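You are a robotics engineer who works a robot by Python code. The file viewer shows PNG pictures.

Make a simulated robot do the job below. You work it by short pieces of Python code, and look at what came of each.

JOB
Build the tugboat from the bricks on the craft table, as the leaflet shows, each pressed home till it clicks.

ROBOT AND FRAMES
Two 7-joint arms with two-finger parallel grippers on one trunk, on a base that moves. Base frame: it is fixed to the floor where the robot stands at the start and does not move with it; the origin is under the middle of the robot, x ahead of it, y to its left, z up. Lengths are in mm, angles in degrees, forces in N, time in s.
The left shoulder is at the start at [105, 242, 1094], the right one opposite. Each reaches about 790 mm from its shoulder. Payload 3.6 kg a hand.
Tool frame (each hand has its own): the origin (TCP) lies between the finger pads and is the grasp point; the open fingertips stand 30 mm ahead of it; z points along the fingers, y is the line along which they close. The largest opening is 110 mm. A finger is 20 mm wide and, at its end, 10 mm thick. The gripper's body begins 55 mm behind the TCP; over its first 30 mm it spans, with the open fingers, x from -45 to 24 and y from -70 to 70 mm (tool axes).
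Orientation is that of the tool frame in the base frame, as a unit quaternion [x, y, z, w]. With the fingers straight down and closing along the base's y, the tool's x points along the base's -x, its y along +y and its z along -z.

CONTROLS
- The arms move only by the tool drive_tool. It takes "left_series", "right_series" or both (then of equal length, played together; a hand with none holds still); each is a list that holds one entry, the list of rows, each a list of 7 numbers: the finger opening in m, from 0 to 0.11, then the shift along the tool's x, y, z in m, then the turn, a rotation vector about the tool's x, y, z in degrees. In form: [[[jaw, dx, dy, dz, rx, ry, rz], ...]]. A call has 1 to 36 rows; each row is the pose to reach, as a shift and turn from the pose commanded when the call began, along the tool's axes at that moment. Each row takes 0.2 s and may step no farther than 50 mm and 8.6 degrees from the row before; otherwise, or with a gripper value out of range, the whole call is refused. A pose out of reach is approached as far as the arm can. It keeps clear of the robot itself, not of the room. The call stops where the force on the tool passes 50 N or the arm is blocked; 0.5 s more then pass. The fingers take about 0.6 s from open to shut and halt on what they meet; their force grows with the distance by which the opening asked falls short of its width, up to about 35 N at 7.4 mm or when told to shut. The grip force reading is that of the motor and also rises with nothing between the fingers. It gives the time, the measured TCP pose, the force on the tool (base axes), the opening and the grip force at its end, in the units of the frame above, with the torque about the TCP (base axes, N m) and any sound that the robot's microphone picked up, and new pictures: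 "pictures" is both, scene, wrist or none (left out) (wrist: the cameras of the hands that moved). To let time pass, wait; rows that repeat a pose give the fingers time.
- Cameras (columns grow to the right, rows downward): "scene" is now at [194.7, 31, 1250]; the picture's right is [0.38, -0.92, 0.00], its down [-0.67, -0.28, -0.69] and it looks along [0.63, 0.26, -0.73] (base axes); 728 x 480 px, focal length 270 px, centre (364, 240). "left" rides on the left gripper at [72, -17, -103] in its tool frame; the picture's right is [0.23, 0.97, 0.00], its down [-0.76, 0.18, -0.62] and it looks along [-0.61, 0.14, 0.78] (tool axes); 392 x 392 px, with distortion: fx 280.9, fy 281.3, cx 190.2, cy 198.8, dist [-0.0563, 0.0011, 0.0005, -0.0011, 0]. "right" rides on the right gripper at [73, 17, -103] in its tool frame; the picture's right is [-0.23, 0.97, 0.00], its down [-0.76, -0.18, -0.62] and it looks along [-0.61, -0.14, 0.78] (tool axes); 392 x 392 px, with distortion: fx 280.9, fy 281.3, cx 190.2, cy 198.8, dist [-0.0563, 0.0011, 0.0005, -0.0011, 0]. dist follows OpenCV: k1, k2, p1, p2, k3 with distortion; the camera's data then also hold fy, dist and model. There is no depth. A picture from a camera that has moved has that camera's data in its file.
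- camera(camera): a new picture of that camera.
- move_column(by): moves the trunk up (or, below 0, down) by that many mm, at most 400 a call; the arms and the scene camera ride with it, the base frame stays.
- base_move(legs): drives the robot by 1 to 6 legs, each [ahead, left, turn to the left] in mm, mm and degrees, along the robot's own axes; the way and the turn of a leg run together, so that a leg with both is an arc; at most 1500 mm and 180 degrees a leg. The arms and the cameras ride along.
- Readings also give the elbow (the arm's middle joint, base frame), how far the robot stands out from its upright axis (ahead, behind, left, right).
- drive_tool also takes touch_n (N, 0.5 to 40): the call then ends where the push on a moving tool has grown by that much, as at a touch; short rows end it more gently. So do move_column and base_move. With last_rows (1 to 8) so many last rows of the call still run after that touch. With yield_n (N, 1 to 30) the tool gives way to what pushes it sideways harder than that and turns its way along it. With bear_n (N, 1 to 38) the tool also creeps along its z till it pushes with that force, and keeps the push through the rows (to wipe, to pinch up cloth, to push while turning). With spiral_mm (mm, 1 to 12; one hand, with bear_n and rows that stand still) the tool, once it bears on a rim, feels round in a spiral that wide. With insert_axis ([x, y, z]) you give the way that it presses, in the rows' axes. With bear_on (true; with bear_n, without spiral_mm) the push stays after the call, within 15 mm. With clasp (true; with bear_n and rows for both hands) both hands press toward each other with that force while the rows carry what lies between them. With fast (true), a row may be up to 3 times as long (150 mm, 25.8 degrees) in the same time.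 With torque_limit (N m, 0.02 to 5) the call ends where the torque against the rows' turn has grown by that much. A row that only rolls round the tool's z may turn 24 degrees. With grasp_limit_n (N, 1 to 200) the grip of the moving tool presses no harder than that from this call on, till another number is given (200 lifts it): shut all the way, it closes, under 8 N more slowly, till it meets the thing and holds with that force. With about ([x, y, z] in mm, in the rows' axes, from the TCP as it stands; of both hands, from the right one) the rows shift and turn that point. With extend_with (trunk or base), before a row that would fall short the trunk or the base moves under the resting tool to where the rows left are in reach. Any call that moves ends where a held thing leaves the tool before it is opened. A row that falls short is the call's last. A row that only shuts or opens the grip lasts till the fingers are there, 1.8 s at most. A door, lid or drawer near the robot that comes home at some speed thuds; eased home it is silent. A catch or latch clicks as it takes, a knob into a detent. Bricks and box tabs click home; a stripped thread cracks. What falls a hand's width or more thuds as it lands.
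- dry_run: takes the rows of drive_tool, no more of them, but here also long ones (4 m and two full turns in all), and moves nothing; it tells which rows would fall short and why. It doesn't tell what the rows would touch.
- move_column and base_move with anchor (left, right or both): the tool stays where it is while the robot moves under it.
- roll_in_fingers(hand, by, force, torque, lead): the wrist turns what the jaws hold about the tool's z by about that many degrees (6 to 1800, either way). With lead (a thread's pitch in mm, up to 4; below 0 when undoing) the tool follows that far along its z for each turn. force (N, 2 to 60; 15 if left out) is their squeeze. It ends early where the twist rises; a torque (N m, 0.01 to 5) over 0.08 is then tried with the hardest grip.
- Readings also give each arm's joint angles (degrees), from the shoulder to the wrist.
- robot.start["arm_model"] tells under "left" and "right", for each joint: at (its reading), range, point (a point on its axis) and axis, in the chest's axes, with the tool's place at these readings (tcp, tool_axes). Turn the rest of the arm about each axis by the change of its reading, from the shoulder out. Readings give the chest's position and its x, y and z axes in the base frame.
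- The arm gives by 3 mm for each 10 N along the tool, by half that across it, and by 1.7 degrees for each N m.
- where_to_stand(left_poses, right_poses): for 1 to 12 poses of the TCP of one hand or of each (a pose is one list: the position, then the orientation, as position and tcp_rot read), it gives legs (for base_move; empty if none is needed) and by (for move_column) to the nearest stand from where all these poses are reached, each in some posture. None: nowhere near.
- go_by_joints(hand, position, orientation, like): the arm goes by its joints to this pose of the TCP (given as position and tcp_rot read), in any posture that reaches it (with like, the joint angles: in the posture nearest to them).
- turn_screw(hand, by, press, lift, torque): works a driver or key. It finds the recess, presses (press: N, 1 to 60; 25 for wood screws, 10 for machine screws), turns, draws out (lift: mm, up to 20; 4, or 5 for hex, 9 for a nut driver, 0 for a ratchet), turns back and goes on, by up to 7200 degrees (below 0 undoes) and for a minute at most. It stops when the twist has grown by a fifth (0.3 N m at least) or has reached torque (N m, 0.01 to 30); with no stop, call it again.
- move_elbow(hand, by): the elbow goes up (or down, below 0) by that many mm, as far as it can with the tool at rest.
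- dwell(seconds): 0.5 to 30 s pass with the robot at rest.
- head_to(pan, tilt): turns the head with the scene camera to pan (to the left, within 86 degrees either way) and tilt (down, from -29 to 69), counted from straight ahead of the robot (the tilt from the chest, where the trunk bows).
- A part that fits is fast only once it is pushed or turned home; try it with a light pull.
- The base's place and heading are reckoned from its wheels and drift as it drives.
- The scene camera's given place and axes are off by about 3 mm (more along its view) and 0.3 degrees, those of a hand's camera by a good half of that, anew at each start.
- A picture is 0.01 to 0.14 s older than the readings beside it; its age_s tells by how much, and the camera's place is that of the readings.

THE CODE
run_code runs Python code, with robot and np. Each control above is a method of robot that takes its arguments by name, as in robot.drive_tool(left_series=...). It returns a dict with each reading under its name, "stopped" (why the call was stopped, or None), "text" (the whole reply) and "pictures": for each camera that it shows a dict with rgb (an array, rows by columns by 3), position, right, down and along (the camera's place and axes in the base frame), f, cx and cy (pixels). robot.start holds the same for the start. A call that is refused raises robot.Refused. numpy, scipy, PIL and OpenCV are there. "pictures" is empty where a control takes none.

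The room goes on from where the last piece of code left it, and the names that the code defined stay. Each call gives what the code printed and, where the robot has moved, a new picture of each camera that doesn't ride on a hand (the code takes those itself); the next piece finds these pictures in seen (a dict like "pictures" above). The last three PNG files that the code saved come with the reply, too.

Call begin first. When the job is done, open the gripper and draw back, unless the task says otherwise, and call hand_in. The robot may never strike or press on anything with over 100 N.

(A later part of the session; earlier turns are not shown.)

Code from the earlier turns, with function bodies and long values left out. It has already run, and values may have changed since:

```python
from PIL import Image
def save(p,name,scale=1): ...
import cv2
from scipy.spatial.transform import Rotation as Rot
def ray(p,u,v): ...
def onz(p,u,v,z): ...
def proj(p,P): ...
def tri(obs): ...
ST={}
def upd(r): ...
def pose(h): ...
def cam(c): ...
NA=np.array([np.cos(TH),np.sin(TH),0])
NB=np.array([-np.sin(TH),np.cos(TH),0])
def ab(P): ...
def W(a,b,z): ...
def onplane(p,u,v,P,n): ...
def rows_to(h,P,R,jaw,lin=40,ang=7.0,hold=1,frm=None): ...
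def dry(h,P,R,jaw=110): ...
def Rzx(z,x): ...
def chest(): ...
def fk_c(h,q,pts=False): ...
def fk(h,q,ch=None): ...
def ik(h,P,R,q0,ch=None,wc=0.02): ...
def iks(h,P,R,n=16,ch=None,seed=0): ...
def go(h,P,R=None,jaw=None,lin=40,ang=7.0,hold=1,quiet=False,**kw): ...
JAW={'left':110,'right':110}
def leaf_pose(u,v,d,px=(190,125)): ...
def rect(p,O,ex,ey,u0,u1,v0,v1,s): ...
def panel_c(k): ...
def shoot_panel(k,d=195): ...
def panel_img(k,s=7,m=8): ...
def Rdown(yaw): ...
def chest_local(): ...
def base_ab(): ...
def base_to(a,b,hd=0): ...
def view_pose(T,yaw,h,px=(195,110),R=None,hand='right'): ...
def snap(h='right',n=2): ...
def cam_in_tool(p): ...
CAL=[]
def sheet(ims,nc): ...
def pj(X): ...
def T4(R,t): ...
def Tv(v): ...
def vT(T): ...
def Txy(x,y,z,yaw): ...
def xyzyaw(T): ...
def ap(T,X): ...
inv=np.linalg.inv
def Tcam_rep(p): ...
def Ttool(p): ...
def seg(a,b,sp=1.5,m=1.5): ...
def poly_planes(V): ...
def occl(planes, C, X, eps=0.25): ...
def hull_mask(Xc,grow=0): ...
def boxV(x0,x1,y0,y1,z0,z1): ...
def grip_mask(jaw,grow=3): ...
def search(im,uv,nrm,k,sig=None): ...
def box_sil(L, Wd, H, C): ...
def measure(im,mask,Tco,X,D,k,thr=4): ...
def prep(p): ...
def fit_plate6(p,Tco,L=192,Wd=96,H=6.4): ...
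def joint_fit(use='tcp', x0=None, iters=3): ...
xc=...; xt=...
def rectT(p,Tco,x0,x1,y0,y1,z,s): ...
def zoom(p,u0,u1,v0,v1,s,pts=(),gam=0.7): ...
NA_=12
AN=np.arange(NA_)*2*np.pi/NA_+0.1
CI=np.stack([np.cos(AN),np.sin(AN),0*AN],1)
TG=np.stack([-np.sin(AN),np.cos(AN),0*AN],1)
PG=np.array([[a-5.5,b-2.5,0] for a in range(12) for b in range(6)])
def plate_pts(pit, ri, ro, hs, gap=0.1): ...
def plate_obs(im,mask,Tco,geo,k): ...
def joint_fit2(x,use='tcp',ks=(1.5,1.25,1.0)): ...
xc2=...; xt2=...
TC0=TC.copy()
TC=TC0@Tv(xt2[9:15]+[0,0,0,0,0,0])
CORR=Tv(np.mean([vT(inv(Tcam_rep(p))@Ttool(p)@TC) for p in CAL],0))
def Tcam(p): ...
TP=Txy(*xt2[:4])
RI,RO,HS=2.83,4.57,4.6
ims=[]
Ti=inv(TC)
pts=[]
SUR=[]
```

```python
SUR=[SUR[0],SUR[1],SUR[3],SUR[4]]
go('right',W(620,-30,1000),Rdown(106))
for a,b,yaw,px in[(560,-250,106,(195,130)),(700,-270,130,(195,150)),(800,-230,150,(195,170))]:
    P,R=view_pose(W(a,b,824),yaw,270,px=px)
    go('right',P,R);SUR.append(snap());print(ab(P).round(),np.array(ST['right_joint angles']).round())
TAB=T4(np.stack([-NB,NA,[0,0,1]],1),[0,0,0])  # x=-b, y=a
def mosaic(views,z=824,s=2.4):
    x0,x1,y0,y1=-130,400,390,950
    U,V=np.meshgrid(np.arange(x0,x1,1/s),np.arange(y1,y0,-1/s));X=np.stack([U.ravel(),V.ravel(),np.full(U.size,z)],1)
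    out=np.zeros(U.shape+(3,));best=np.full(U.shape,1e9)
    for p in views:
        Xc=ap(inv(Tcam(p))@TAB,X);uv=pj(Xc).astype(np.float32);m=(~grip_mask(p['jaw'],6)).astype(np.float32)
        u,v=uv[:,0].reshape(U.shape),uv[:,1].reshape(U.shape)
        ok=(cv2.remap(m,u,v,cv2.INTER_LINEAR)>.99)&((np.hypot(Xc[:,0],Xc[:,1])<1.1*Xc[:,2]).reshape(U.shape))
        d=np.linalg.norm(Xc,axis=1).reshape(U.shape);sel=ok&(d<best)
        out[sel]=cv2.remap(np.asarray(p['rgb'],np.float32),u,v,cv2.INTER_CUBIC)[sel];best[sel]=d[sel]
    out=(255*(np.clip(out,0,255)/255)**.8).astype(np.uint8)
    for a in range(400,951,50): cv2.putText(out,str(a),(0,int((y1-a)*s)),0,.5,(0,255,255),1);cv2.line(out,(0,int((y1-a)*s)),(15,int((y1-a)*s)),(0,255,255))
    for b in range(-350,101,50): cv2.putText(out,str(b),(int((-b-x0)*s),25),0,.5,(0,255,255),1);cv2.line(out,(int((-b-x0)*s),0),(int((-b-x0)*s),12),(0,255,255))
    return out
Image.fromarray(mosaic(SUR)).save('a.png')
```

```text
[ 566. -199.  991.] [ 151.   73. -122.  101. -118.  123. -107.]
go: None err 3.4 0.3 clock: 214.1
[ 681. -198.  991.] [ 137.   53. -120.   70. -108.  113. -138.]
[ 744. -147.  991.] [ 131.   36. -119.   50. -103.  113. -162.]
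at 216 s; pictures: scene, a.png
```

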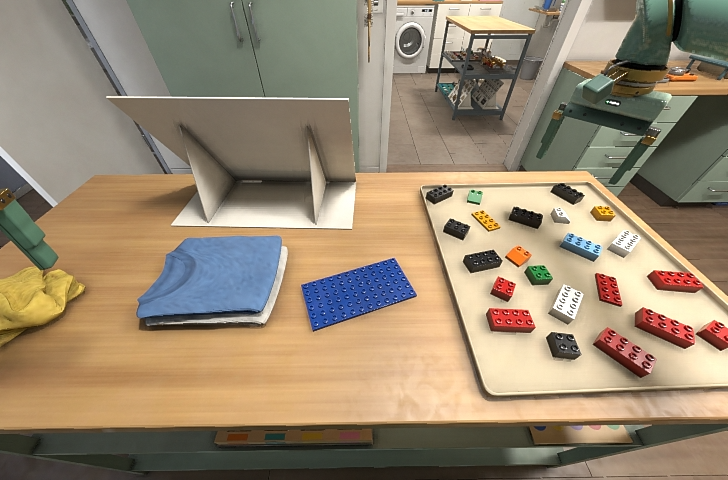

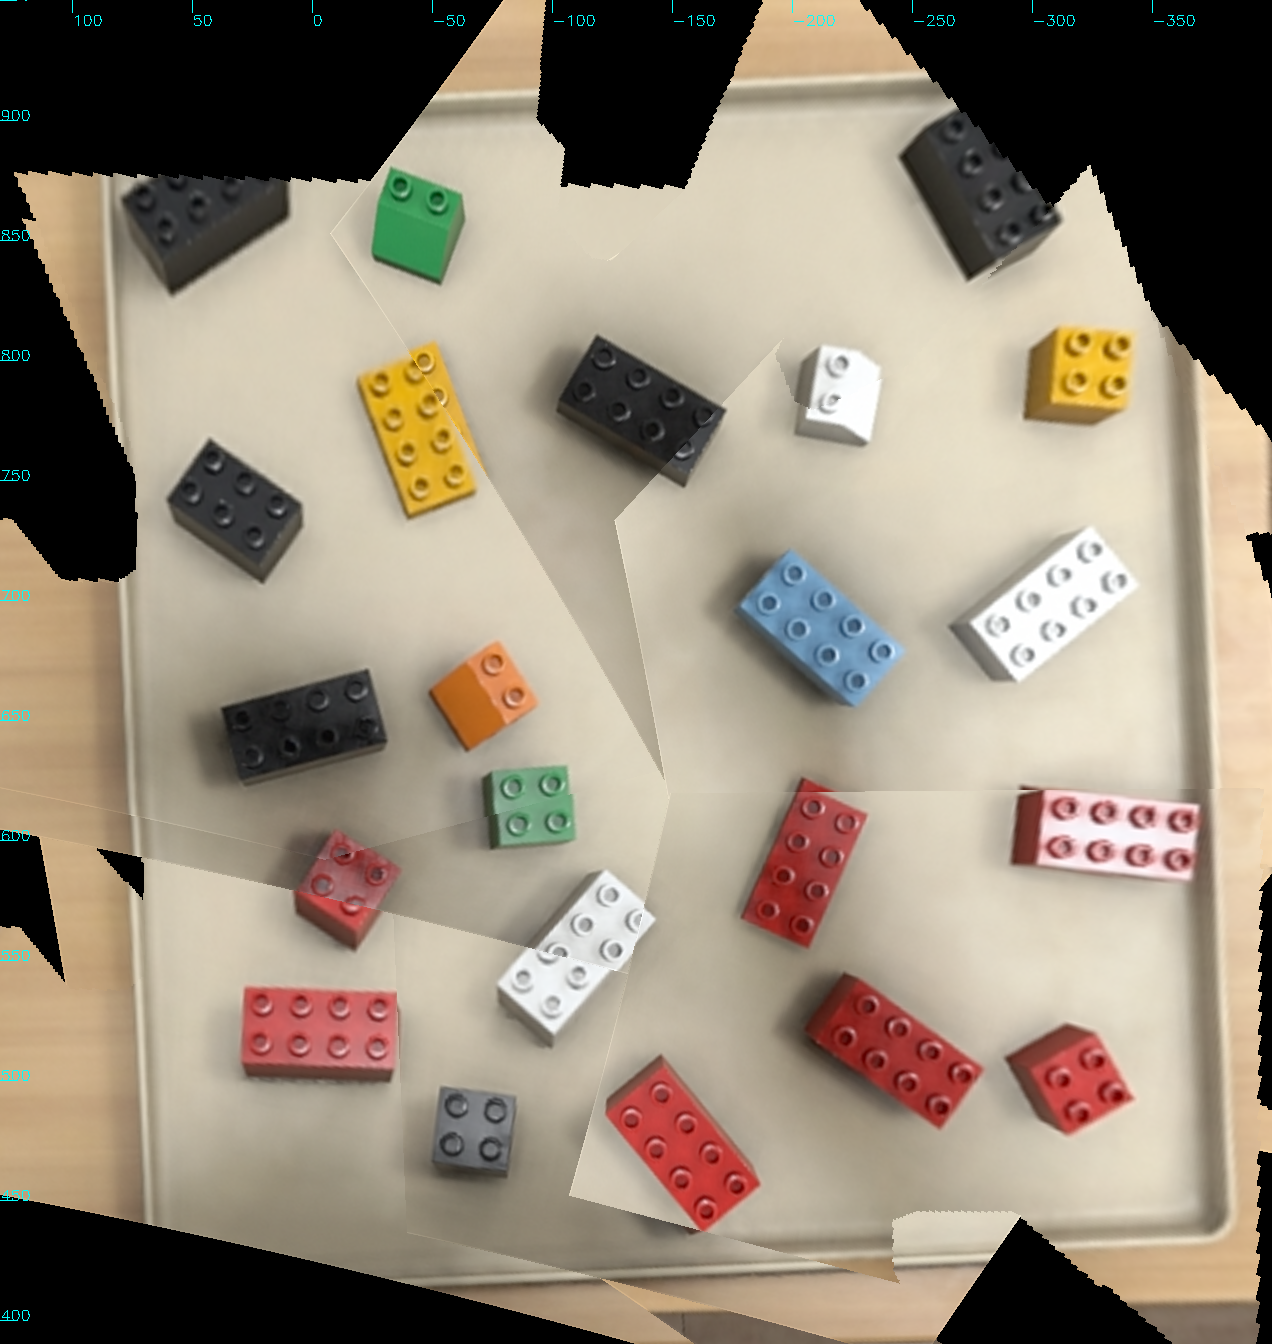

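```python
HB,HP=19.2,6.4
def make_part(nx,ny,H,slope=False,lip=4.0):
    L,Wd=16*nx-0.2,16*ny-0.2;x0,x1,y0,y1=-L/2,L/2,-Wd/2,Wd/2
    if slope:
        prof=[(x0,0),(x1,0),(x1,lip),(0,H),(x0,H)];st=[(-8,-8),(-8,8)]
    else:
        prof=[(x0,0),(x1,0),(x1,H),(x0,H)];st=[((i-(nx-1)/2)*16,(j-(ny-1)/2)*16) for i in range(nx) for j in range(ny)]
    V=np.array([[x,y,z] for x,z in prof for y in(y0,y1)]);X=[];D=[];K=[]
    def add(a,b):
        p,d=seg(a,b,1.3,1.5)
        if np.linalg.norm(np.subtract(a,b))<5: return
        X.append(p);D.append(d);K.append(np.full(len(p),3 if (a[2]==0 and b[2]==0) else 2))
    for i,(x,z) in enumerate(prof):
        xn,zn=prof[(i+1)%len(prof)]
        add([x,y0,z],[x,y1,z])
        for y in(y0,y1): add([x,y,z],[xn,y,zn])
    for sx,sy in st:
        for kk,rr in((0,RI),(1,RO)): X.append(np.array([sx,sy,H+HS])+CI*rr);D.append(TG);K.append(np.full(NA_,kk))
    return dict(X=np.vstack(X),D=np.vstack(D),K=np.concatenate(K),V=V,pl=poly_planes(V),H=H,L=L,W=Wd,st=st,nx=nx,ny=ny,slope=slope)
def make_all():
    global PARTS
    PARTS={'4':make_part(4,2,HB),'3':make_part(3,2,HB),'2':make_part(2,2,HB),'p':make_part(4,2,HP),'s':make_part(2,2,HB,True)}
make_all()
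def part(n): return PARTS[n[1]]
M0=dict(r4a=(320,1025,-2),r4b=(683,1150,-51),r4c=(903,1055,-35),r4d=(1121,834,-6),r2a=(1085,1086,28),r2b=(350,880,-32),rp=(807,866,66),k2=(474,1127,-6),k4a=(304,722,14),k3=(235,500,-34),k4b=(203,190,33),k4c=(646,403,-30),k4d=(1000,170,-59),w4a=(581,950,48),w4b=(1056,602,39),g2=(535,805,5),os=(487,693,213),b4=(826,627,-42),yp=(421,430,-69),gs=(415,215,-111),ws=(852,388,-12),y2=(1097,363,-4))
ZTRAY=805
BK={n:Txy(*W(950-py/2.4,130-px/2.4,ZTRAY),an-73.7) for n,(px,py,an) in M0.items()}
def prep(p):
    if 'pre' not in p:
        p['pre']=cv2.GaussianBlur((255*(np.clip(np.asarray(p['rgb'],np.float32),0,255)/255)**0.8).astype(np.float32),(0,0),0.5)
    return p['pre']
def gmask(p):
    if 'mask' not in p: p['mask']=grip_mask(p['jaw'])
    return p['mask']
def visible(pt,Tco,others=()):
    C=inv(Tco)[:3,3];ok=~occl(pt['pl'],C,pt['X'],0.15)
    for pl,Tcx in others:
        Tr=inv(Tcx)@Tco;ok&=~occl(pl,inv(Tcx)[:3,3],ap(Tr,pt['X']),-0.6)
    return np.where(ok)[0]
WK=np.array([1,1,1,0.4])
def fit_part(pt,views,T,free=(0,1,2,5),ks=(4,3,2,1.5,1.25,1),prior=None,others=None):
    # views: list of (picture, camera pose); T: part pose in the same frame
    free=list(free);T0=T.copy();v=np.zeros(6)
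    for k in ks:
        OB=[]
        for vi,(p,Tc) in enumerate(views):
            Tco=inv(Tc)@T0@Tv(v)
            if Tco[2,3]<30 or np.hypot(*Tco[:2,3])>1.2*Tco[2,3]: continue
            use=visible(pt,Tco,others[vi] if others else ())
            if k>2.5: use=use[pt['K'][use]>=1]
            idx,q,n,g=measure(prep(p),gmask(p),Tco,pt['X'][use],pt['D'][use],k,4)
            OB.append((inv(Tc)@T0,pt['X'][use][idx],q,n,np.minimum(g,25)/25*WK[pt['K'][use][idx].astype(int)]))
        if not OB or sum(len(o[1]) for o in OB)<15: return T,dict(n=0,med=9,sd=np.zeros(len(free)),inl=0)
        def f(v): return np.concatenate([((pj(ap(A@Tv(v),X))-q)*n).sum(1) for A,X,q,n,w in OB if len(X)])
        w0=np.concatenate([o[4] for o in OB])
        for it in range(3):
            r=f(v);J=np.array([(f(v+np.eye(6)[j]*1e-3)-r)/1e-3 for j in free]).T
            w=w0/(1+(r/(0.35*k))**2)/0.7**2;pw=1/np.array(prior if prior is not None else [30]*6,float)[free]**2
            H=J.T@(J*w[:,None])+np.diag(pw);v[free]-=np.linalg.solve(H,J.T@(w*r)+pw*v[free])
    return T0@Tv(v),dict(n=len(r),med=round(float(np.median(np.abs(r))),2),sd=np.sqrt(np.diag(inv(H))),inl=round(float((np.abs(r)<.5).mean()),2))
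def overlay(p,items,box=None,s=5,gam=0.7):
    pts=[];allu=[]
    for pt,Tco,col in items:
        u=pj(ap(Tco,pt['X'][visible(pt,Tco)]));pts.append((u,col));allu.append(u)
    if box is None:
        c=np.vstack(allu).mean(0);u0=int(np.clip(c[0]-70,0,392-140));v0=int(np.clip(c[1]-70,0,392-140));box=(u0,u0+140,v0,v0+140)
    return zoom(p,*box,s,pts,gam)
VW=[(p,Tcam(p)) for p in SUR]
for n in BK:
    T,info=fit_part(part(n),VW,BK[n],ks=(4,4,3,2,1.5,1.25))
    print(n,ab(T[:3,3]),xyzyaw(T)[3].round(1),vT(inv(BK[n])@T)[[0,1,2,5]],info);BK[n]=T
p=SUR[2];Image.fromarray(overlay(p,[(part(n),inv(Tcam(p))@BK[n],(0,255,255)) for n in('os','g2','k4a','k3','yp','k4c','b4','gs','rp','r2b')],box=(0,330,0,260),s=5)).save('a.png')
```

```text
r4a [520.38  -2.45 808.55] -76.0 [-0.8  -2.57  3.55 -0.3 ] {'n': 791, 'med': 0.34, 'sd': array([0.08, 0.12, 0.31, 0.13]), 'inl': 0.65}
r4b [ 471.38 -154.34  804.72] -124.2 [-0.58  0.15 -0.28  0.47] {'n': 1131, 'med': 0.29, 'sd': array([0.04, 0.03, 0.11, 0.1 ]), 'inl': 0.73}
r4c [ 511.19 -244.23  805.36] -109.6 [-2.1  -0.53  0.36 -0.91] {'n': 1326, 'med': 0.32, 'sd': array([0.06, 0.04, 0.1 , 0.1 ]), 'inl': 0.7}
r4d [ 601.8  -333.6   807.65] -80.1 [-3.4  -1.06  2.65 -0.4 ] {'n': 1034, 'med': 0.34, 'sd': array([0.15, 0.05, 0.18, 0.12]), 'inl': 0.63}
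r2a [ 498.66 -319.89  805.88] -44.4 [-1.4   2.05  0.88  1.28] {'n': 614, 'med': 0.33, 'sd': array([0.1 , 0.1 , 0.18, 0.29]), 'inl': 0.67}
r2b [581.51 -13.76 809.14] -107.0 [-0.79 -2.65  4.14 -1.34] {'n': 571, 'med': 0.42, 'sd': array([0.09, 0.12, 0.27, 0.31]), 'inl': 0.57}
rp [ 589.16 -208.82  804.93] -7.8 [ 1.05 -2.35 -0.07 -0.14] {'n': 1731, 'med': 0.29, 'sd': array([0.04, 0.05, 0.11, 0.09]), 'inl': 0.75}
k2 [479.   -67.69 809.78] -80.9 [ 0.34 -1.39  4.78 -1.19] {'n': 519, 'med': 0.39, 'sd': array([0.06, 0.11, 0.4 , 0.26]), 'inl': 0.64}
k4a [648.06   3.46 806.56] -59.1 [-0.39 -1.04  1.56  0.64] {'n': 1388, 'med': 0.33, 'sd': array([0.05, 0.07, 0.15, 0.12]), 'inl': 0.66}
k3 [742.1   32.42 803.5 ] -108.8 [-0.52  0.17 -1.5  -1.05] {'n': 725, 'med': 0.37, 'sd': array([0.3 , 0.28, 0.69, 0.24]), 'inl': 0.66}
k4b [876.5   45.88 801.22] -39.7 [ 2.69  5.   -3.78  1.01] {'n': 480, 'med': 0.33, 'sd': array([0.41, 1.02, 1.16, 0.35]), 'inl': 0.72}
k4c [ 781.22 -137.27  805.93] -103.9 [-1.21 -1.7   0.93 -0.22] {'n': 1479, 'med': 0.33, 'sd': array([0.04, 0.09, 0.17, 0.11]), 'inl': 0.65}
k4d [ 875.57 -282.07  807.17] -134.4 [ 0.71 -5.8   2.17 -1.75] {'n': 490, 'med': 0.44, 'sd': array([0.15, 0.72, 0.75, 0.28]), 'inl': 0.58}
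w4a [ 552.33 -110.02  808.69] -24.8 [-2.75  0.3   3.69  0.89] {'n': 1116, 'med': 0.34, 'sd': array([0.08, 0.04, 0.17, 0.12]), 'inl': 0.67}
w4b [ 698.07 -306.21  809.09] -35.0 [-3.63  1.53  4.09 -0.34] {'n': 932, 'med': 0.25, 'sd': array([0.13, 0.07, 0.17, 0.13]), 'inl': 0.79}
g2 [614.19 -90.83 806.9 ] -69.5 [-2.11 -0.21  1.9  -0.82] {'n': 957, 'med': 0.36, 'sd': array([0.08, 0.06, 0.18, 0.2 ]), 'inl': 0.65}
os [660.41 -71.41 808.8 ] 138.5 [ 1.72 -0.11  3.8  -0.82] {'n': 807, 'med': 0.42, 'sd': array([0.11, 0.08, 0.23, 0.29]), 'inl': 0.58}
b4 [ 688.76 -212.2   805.42] -115.0 [-1.47 -1.31  0.42  0.67] {'n': 2425, 'med': 0.38, 'sd': array([0.04, 0.05, 0.1 , 0.09]), 'inl': 0.63}
yp [769.4  -43.95 815.74] -142.9 [ 0.81 -1.89 10.74 -0.18] {'n': 749, 'med': 0.45, 'sd': array([0.25, 0.14, 0.43, 0.19]), 'inl': 0.56}
gs [860.55 -41.65 803.92] 175.2 [ 0.33 -1.23 -1.08 -0.09] {'n': 540, 'med': 0.27, 'sd': array([0.22, 0.13, 0.35, 0.33]), 'inl': 0.74}
ws [ 786.81 -222.72  809.63] -83.2 [-1.92 -1.96  4.63  2.52] {'n': 360, 'med': 0.31, 'sd': array([0.27, 0.32, 0.73, 0.37]), 'inl': 0.74}
y2 [ 796.34 -324.54  805.39] -78.5 [-2.37 -2.58  0.39 -0.77] {'n': 580, 'med': 0.36, 'sd': array([0.37, 0.24, 0.49, 0.38]), 'inl': 0.65}
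at 216 s; pictures: a.png
```

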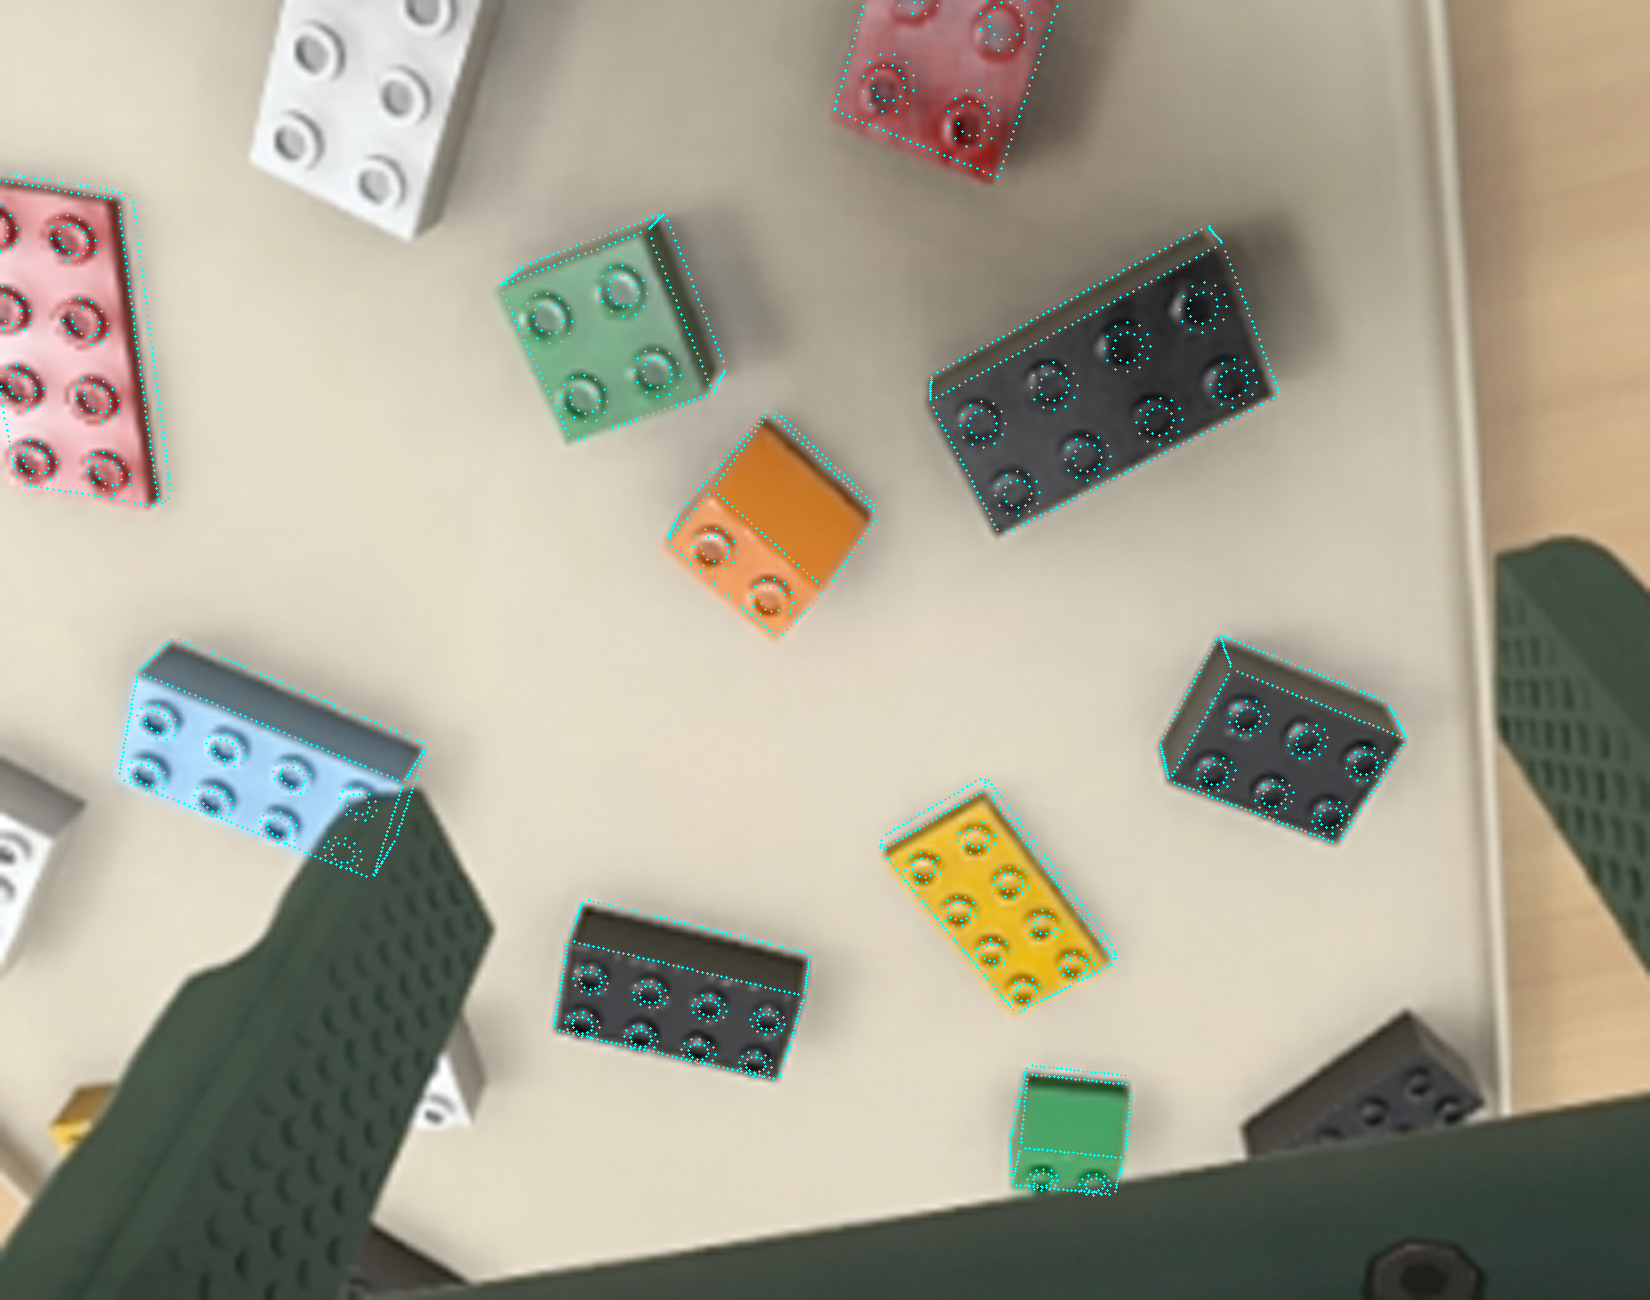

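```python
def make_base():
    X,D,K=plate_pts(16,RI,RO,HS);V=boxV(-95.9,95.9,-47.9,47.9,-6.4,0)
    return dict(X=X,D=D,K=K,V=V,pl=poly_planes(V))
BASE=make_base()
def plan():
    return [('r4d',-48,-16,0,0),('r4a',-48,16,0,0),('r4b',0,0,0,90),('r4c',32,0,0,90),('r2a',64,0,0,0),
     ('k4b',-16,-16,HB,0),('k4a',-16,16,HB,0),('k4c',-64,0,HB,90),('k4d',32,0,HB,90),('k3',72,0,HB,0),
     ('os',-64,0,2*HB,180),('yp',64,0,2*HB,0),('w4a',-16,0,2*HB,90),('w4b',16,0,2*HB,90),('ws',64,0,2*HB+HP,0),
     ('y2',-16,0,3*HB,0),('b4',16,0,3*HB,90),('r2b',-16,0,4*HB,0),('rp',16,0,4*HB,90),('k2',-16,0,5*HB,0),('gs',16,0,4*HB+HP,0)]
TG_={n:Txy(x,y,z,a) for n,x,y,z,a in plan()}
PLACED=[]
def planes_to(pl,T):
    n=pl[:,:3]@T[:3,:3].T;return np.c_[n,pl[:,3]-n@T[:3,3]]
def assembly(names=None):
    names=PLACED if names is None else names
    its=[(BASE,np.eye(4))]+[(part(n),TG_[n]) for n in names]
    X=[];D=[];K=[];O=[];bodies=[planes_to(pt['pl'],T) for pt,T in its]
    for i,(pt,T) in enumerate(its):
        x=ap(T,pt['X']);keep=np.ones(len(x),bool)
        for j,b in enumerate(bodies):
            if j!=i:
                ins=(x@b[:,:3].T+b[:,3]).max(1)
                keep&=~(ins<-0.3)
        X.append(x[keep]);D.append((pt['D']@T[:3,:3].T)[keep]);K.append(pt['K'][keep]);O.append(np.full(keep.sum(),i))
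    return dict(X=np.vstack(X),D=np.vstack(D),K=np.concatenate(K),O=np.concatenate(O),bodies=bodies,names=list(names))
def visible(pt,Tco,others=()):
    C=inv(Tco)[:3,3];ok=np.ones(len(pt['X']),bool)
    for b in pt.get('bodies',[pt.get('pl')]): ok&=~occl(b,C,pt['X'],0.15)
    if 'O' in pt:   # plate outline: only edges that hide their side
        s=(pt['O']==0)&(pt['K']==2);out=np.cross(pt['D'],[0,0,1.]);v=C-pt['X'];fac=(out*v).sum(1)/np.linalg.norm(v,axis=1)
        ok&=~(s&(((fac>=0)&(fac<0.35))|(fac<-0.5)))
    for pl,Tcx in others:
        Tr=inv(Tcx)@Tco;ok&=~occl(pl,inv(Tcx)[:3,3],ap(Tr,pt['X']),-1.0)
    return np.where(ok)[0]
ASM=assembly()
def rel(h,d=(0,0,0),rv=(0,0,0),jaw=None,n=1,hold=0,**kw):
    if jaw is None: jaw=JAW[h]
    JAW[h]=jaw
    rows=[[jaw/1000,*(np.array(d,float)*(i/n)/1000),*(np.array(rv,float)*(i/n))] for i in range(1,n+1)]
    rows+=[rows[-1]]*hold
    return upd(robot.drive_tool(**{h+'_series':[[[float(x) for x in r] for r in rows]]},**kw))
def goT(T,**kw): return go('right',T[:3,3],Rot.from_matrix(T[:3,:3]),**kw)
def tool_at(P,yaw): return T4(Rdown(yaw),P)
PY=xyzyaw(TP)[3]
go('right',W(600,50,960),Rdown(PY),jaw=10)
Pp=ap(TP,np.array([[0,0,HS]]))[0]
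go('right',Pp+[0,0,60],Rdown(PY));go('right',Pp+[0,0,38],Rdown(PY),lin=12)
r=rel('right',(0,0,14),n=28,touch_n=2)
print(r['text'].split('\n')[:3],ST['right_position'],ST['right_contact_force'])
p=snap();print(ST['right_position'],ST['right_contact_force'])
T,info=fit_part(ASM,[(p,Tcam(p))],TP,free=range(6),prior=[5,5,5,.15,.15,1],ks=(3,2,1.5,1.25,1));print(xyzyaw(T),info)
print('stud top in tool',ap(inv(TC)@np.eye(4),np.zeros((1,3))),ap(TC@inv(Tcam(p))@T,np.array([[0,0,HS]])))
Image.fromarray(overlay(p,[(ASM,inv(Tcam(p))@T,(255,255,0))],box=(0,392,0,280),s=4)).save('a.png')
rel('right',(0,0,-60),n=3);
```

```text
['clock: 226.3', 'left_position: [274.1, 741.2, 1025.4]', 'left_tcp_rot: [-0.346, 0.936, 0.009, -0.068]'] [496.2, 404.2, 840.9] [0.4, -0.2, 0.4]
[496.7, 403.6, 840.0] [1.0, 0.2, 1.7]
[493.94 401.42 808.5  127.7 ] {'n': 105, 'med': 0.39, 'sd': array([0.19, 0.19, 0.42, 0.14, 0.14, 0.15]), 'inl': 0.64}
stud top in tool [[ -0.49  -7.95 125.61]] [[-0.96 -2.83 27.53]]
at 228 s; pictures: scene, a.png
```

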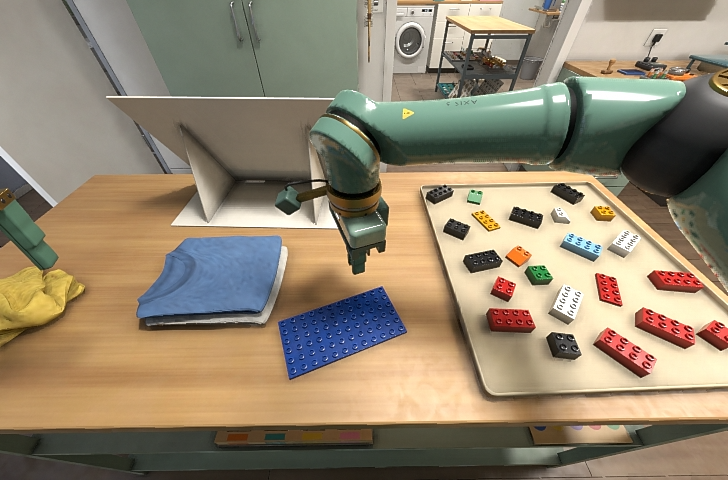

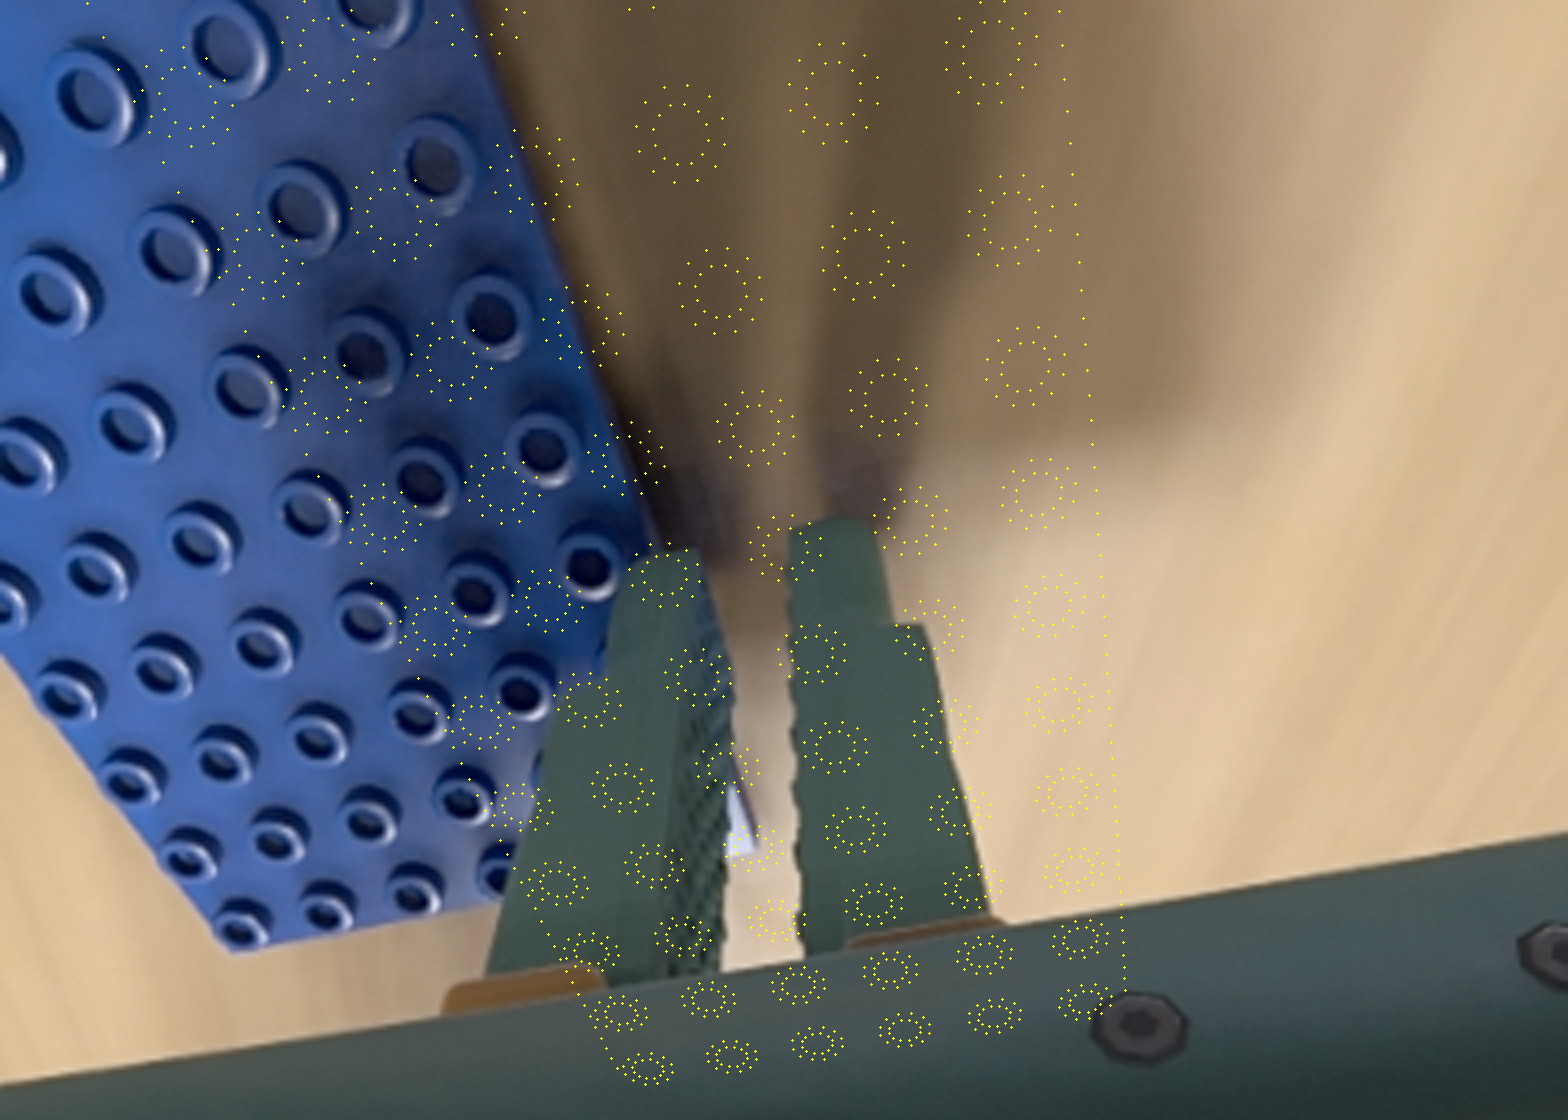

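```python
print(r['text']); print(r['stopped'])
ps=seen['scene']
for (u,v) in [(290,379),(408,332),(383,287),(278,322)]: print(ab(onz(ps,u,v,808)))
print([ab(x).round() for x in ap(TP,np.array([[96,48,0],[-96,48,0],[-96,-48,0],[96,-48,0.]]))])
save(ps,'a.png',2)
```

```text
clock: 226.3
left_position: [274.1, 741.2, 1025.4]
left_tcp_rot: [-0.346, 0.936, 0.009, -0.068]
left_contact_force: [0.5, 0.4, -0.1]
left_torque: [0.01, 0.02, 0.01]
left_gripper_width: 109.8
left_gripper_force: 0.1
left_joint angles: [170.3, 76.7, -131.6, 116.5, -120.0, 142.2, -173.1]
left_elbow: [33.4, 815.4, 1137.6]
right_position: [496.2, 404.2, 840.9]
right_tcp_rot: [0.445, 0.896, -0.001, -0.001]
right_contact_force: [0.4, -0.2, 0.4]
right_torque: [0.01, 0.02, -0.03]
right_gripper_width: 10.3
right_gripper_force: 0.0
right_joint angles: [112.3, 9.4, -103.1, 91.3, -111.6, 92.9, -57.8]
right_elbow: [502.6, 121.4, 1091.4]
right joints allow a turn about the tool's z of: [250.0, -110.0]
trunk travel left (down, up): [-180.0, 584.0]
robot x, y, heading: [12.7, 249.2, 16.6]
stands out: [566.0, 324.0, 612.0, 326.0]
chest position: [110.9, 278.8, 1066.4]
chest axes: [[0.9209, 0.275, -0.2762], [-0.2862, 0.9582, -0.0002], [0.2646, 0.0792, 0.9611]]
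head pan, tilt: [-0.1, 44.9]
stopped in row 27 (right hand): the force on the tool changed by as much as was asked; the commanded pose now lies on the row's line, as far along as the tool got
stopped in row 27 (right hand): the force on the tool changed by as much as was asked; the commanded pose now lies on the row's line, as far along as the tool got
[436.63 343.15 808.  ]
[507.81 168.14 808.  ]
[594.49 204.28 808.  ]
[524.15 380.31 808.  ]
[array([508., 319., 808.]), array([576., 140., 808.]), array([666., 174., 808.]), array([597., 353., 808.])]
at 228 s; pictures: a.png
```

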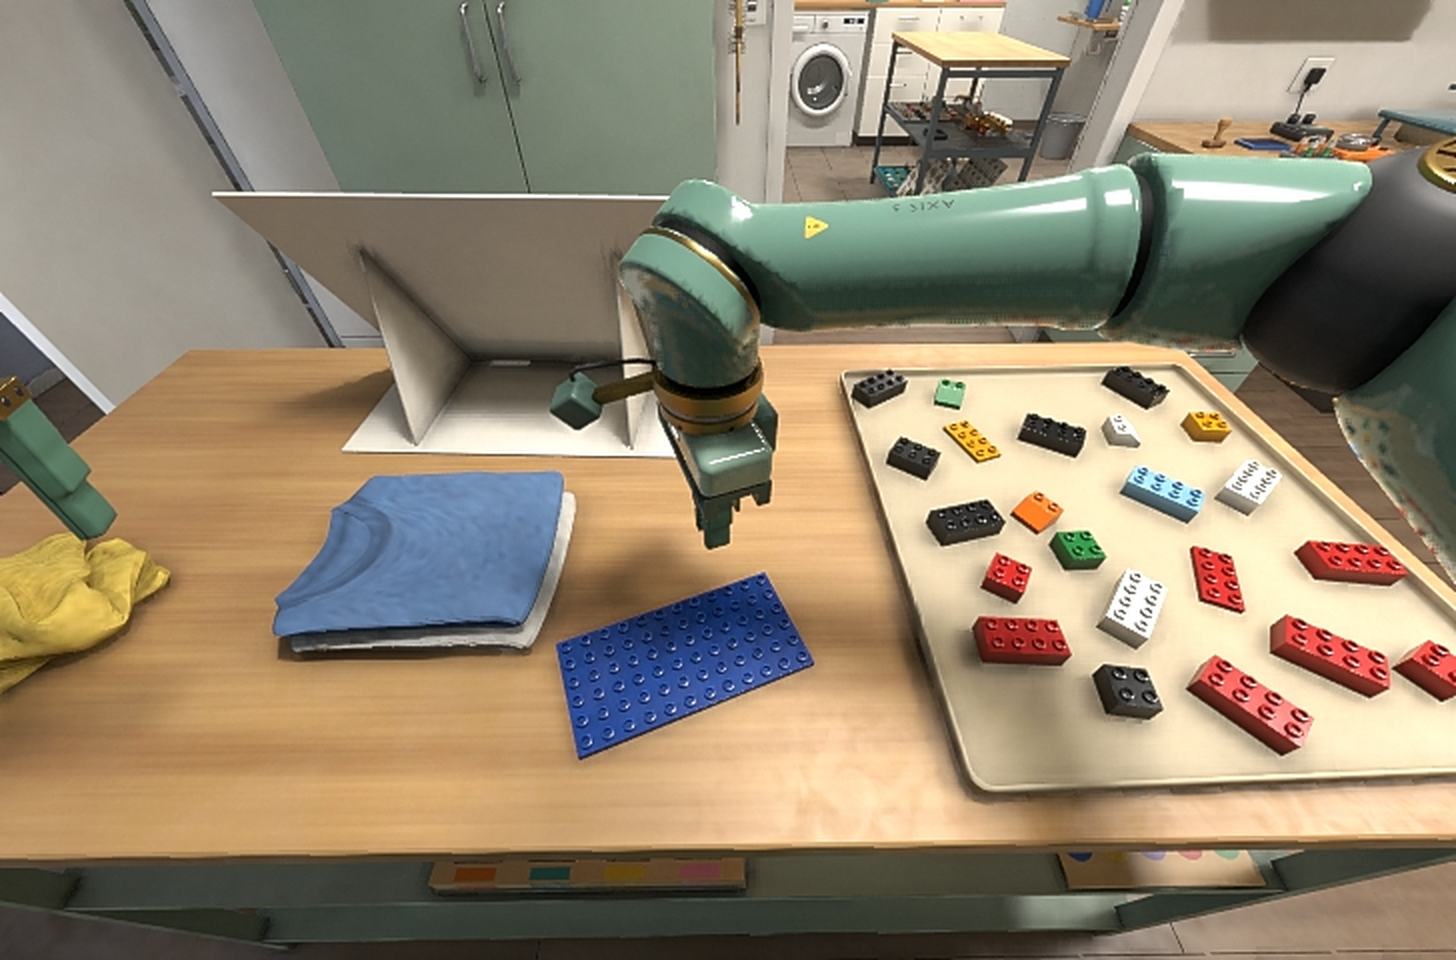

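```python
def coarse(pt,p,Tc,T,rng=8,st=1.0,yr=4,ys=1.0,others=(),nmax=500):
    im=prep(p);gx=cv2.Sobel(im,cv2.CV_32F,1,0,ksize=3)/8;gy=cv2.Sobel(im,cv2.CV_32F,0,1,ksize=3)/8
    A=(gx*gx).sum(2);B=(gx*gy).sum(2);C=(gy*gy).sum(2);m=~gmask(p)
    Tco=inv(Tc)@T;use=visible(pt,Tco,others);uv=pj(ap(Tco,pt['X'][use]));ok=(uv>0).all(1)&(uv<391).all(1)
    ok[ok]=m[uv[ok,1].astype(int),uv[ok,0].astype(int)];use=use[ok]
    if len(use)>nmax: use=use[np.random.RandomState(0).choice(len(use),nmax,replace=False)]
    g=np.arange(-rng,rng+.01,st);G=np.array([[a,b,0] for a in g for b in g]);best=[]
    for y in np.arange(-yr,yr+.01,ys):
        Tr=Txy(0,0,0,y);X=ap(Tr,pt['X'][use]);D=pt['D'][use]@Tr[:3,:3].T
        t=pj(ap(Tco,X+D*.3))-pj(ap(Tco,X));t/=np.linalg.norm(t,axis=1,keepdims=True);nx,ny=-t[:,1],t[:,0]
        uv=pj(ap(Tco,(G[:,None]+X).reshape(-1,3))).reshape(len(G),-1,2).astype(np.float32)
        rm=lambda I:cv2.remap(I,uv[...,0],uv[...,1],cv2.INTER_LINEAR)
        a,b,c=rm(A*m),rm(B*m),rm(C*m);e=a*nx*nx+2*b*nx*ny+c*ny*ny
        sc=((2*e-(a+c))/(a+c+30)).mean(1);i=sc.argmax();best.append((sc[i],G[i,0],G[i,1],y))
    s,a,b,y=max(best);return T@Txy(a,b,0,y),round(float(s),2)
TP0=TP.copy()
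Tn=Txy(*W(515.7,274,808),PY+0.5)
Tn,sc=coarse(ASM,p,Tcam(p),Tn,rng=7,yr=3);print(sc)
Tn,info=fit_part(ASM,[(p,Tcam(p))],Tn,free=range(6),prior=[5,5,5,.15,.15,1],ks=(2,1.5,1.25,1));print(xyzyaw(Tn),ab(Tn[:3,3]),info)
print('stud tops in tool',ap(TC@inv(Tcam(p))@Tn,np.array([[-8,-40,HS],[8,-40,HS],[-24,-40,HS],[-40,-40,HS],[-56,-40,HS]])))
def locate(p,T=None,rng=6,others=(),yr=3):
    global TP
    T=TP if T is None else T;Tc=Tcam(p)
    T=Txy(*xyzyaw(T))
    T,sc=coarse(ASM,p,Tc,T,rng=rng,yr=yr,others=others)
    T,info=fit_part(ASM,[(p,Tc)],T,free=range(6),prior=[5,5,3,.12,.12,1],ks=(2,1.5,1.25,1,1),others=[others]);info['sc']=sc
    return T,info
P,R=view_pose(Tn[:3,3],PY,260,px=(195,120));go('right',P,R,jaw=110,hold=3)
p1=snap();T1,info=locate(p1,Tn);print(xyzyaw(T1),info)
upd(robot.dwell(seconds=3));p2=snap();T2,info=locate(p2,T1);print(xyzyaw(T2),info)
TP=Txy(*xyzyaw(T2))
Image.fromarray(overlay(p2,[(ASM,inv(Tcam(p2))@T2,(255,255,0))],box=(0,392,0,280),s=3)).save('a.png')
```

```text
0.76
[417.22 405.96 808.49 128.88] [514.39 272.55 808.49] {'n': 734, 'med': 0.18, 'sd': array([0.04, 0.07, 0.14, 0.09, 0.08, 0.04]), 'inl': 0.91}
stud tops in tool [[ 42.21 -21.02  27.62]
 [ 58.21 -21.5   27.67]
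 [ 26.22 -20.53  27.57]
 [ 10.23 -20.05  27.51]
 [ -5.76 -19.57  27.46]]
[417.58 405.7  807.94 128.93] {'n': 1567, 'med': 0.23, 'sd': array([0.06, 0.03, 0.16, 0.1 , 0.08, 0.03]), 'inl': 0.82, 'sc': 0.58}
[417.17 406.56 805.59 128.88] {'n': 1667, 'med': 0.27, 'sd': array([0.07, 0.03, 0.18, 0.1 , 0.09, 0.03]), 'inl': 0.79, 'sc': 0.58}
at 233 s; pictures: scene, a.png
```

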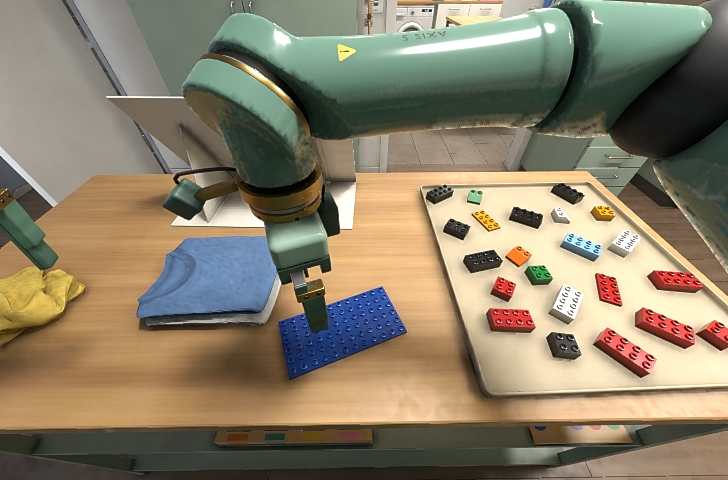

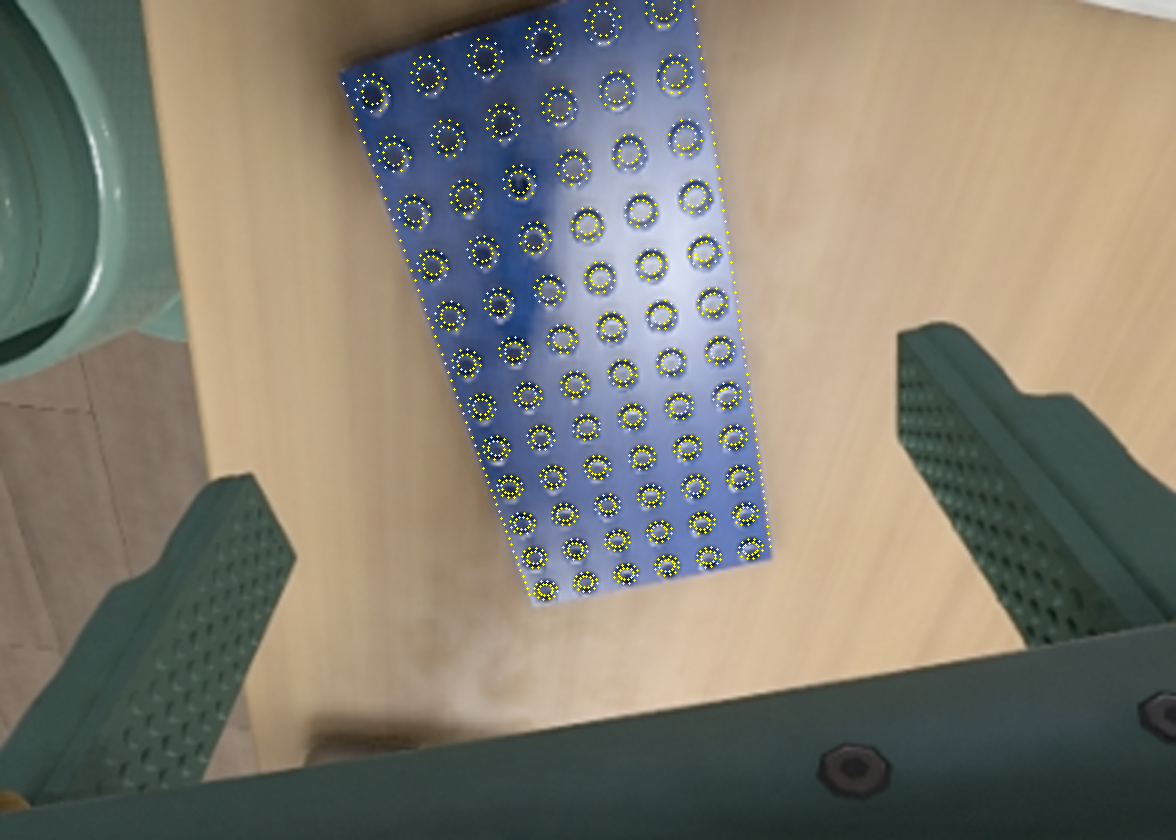

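```python
def locate(p,T=None,rng=6,others=(),yr=3):
    T=TP if T is None else T;Tc=Tcam(p)
    T=Txy(*xyzyaw(T)[:2],ZP,xyzyaw(T)[3])
    T,sc=coarse(ASM,p,Tc,T,rng=rng,yr=yr,others=others)
    T,info=fit_part(ASM,[(p,Tc)],T,free=range(6),prior=[5,5,3,.12,.12,1],ks=(2,1.5,1.5,1.25,1.25,1.25,1,1),others=[others]);info['sc']=sc
    return T,info
ZP=808.2
for q in(p1,p2):
    T,info=locate(q);print(xyzyaw(T),info,q['tcp'],q['position'],vT(inv(Tcam(q))@T))
TP=Txy(*xyzyaw(T));PY=xyzyaw(TP)[3]
Pp=ap(TP,np.array([[0,0,HS]]))[0]
go('right',Pp+[0,0,60],Rdown(PY),jaw=6,hold=3);go('right',Pp+[0,0,37],Rdown(PY),lin=8)
pA=snap();T,info=locate(pA);print('before',xyzyaw(T),info,ap(TC@inv(Tcam(pA))@T,np.array([[0,0,HS]])),pA['tcp'])
r=rel('right',(0,0,12),n=30,touch_n=2);print(r['stopped'],ST['right_position'],ST['right_contact_force'])
pB=snap();T,info=locate(pB);print('after',xyzyaw(T),info,ap(TC@inv(Tcam(pB))@T,np.array([[0,0,HS]])),pB['tcp'],ST['right_contact_force'])
Image.fromarray(overlay(pB,[(ASM,inv(Tcam(pB))@T,(255,255,0))],box=(0,392,0,280),s=3)).save('a.png')
rel('right',(0,0,-60),n=3);
```

```text
[417.11 406.45 805.35 128.89] {'n': 1678, 'med': 0.26, 'sd': array([0.07, 0.03, 0.18, 0.1 , 0.09, 0.03]), 'inl': 0.79, 'sc': 0.6} [396.4 435.3 966.6] [ 366.   503.  1068.4] [  6.82 -80.3  273.04 -92.79 119.3   41.75]
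[417.27 406.49 805.33 128.85] {'n': 1671, 'med': 0.26, 'sd': array([0.07, 0.03, 0.18, 0.1 , 0.09, 0.03]), 'inl': 0.78, 'sc': 0.61} [396.5 435.3 966.6] [ 366.   503.  1068.4] [  6.75 -80.35 273.06 -92.74 119.3   41.7 ]
before [417.43 405.96 808.32 128.8 ] {'n': 794, 'med': 0.16, 'sd': array([0.03, 0.03, 0.07, 0.08, 0.07, 0.03]), 'inl': 0.92, 'sc': 0.68} [[-1.15 -1.61 32.29]] [418.1 407.9 845.4]
stopped in row 17 (right hand): the force on the tool changed by as much as was asked; the commanded pose now lies on the row's line, as far along as the tool got [419.7, 408.5, 840.4] [0.1, -0.9, 2.0]
after [419.27 406.12 807.89 128.89] {'n': 796, 'med': 0.18, 'sd': array([0.03, 0.03, 0.07, 0.08, 0.07, 0.03]), 'inl': 0.92, 'sc': 0.65} [[-1.71 -1.64 27.7 ]] [419.7 408.5 840.4] [-0.2, -1.2, 1.3]
at 241 s; pictures: scene, a.png
```

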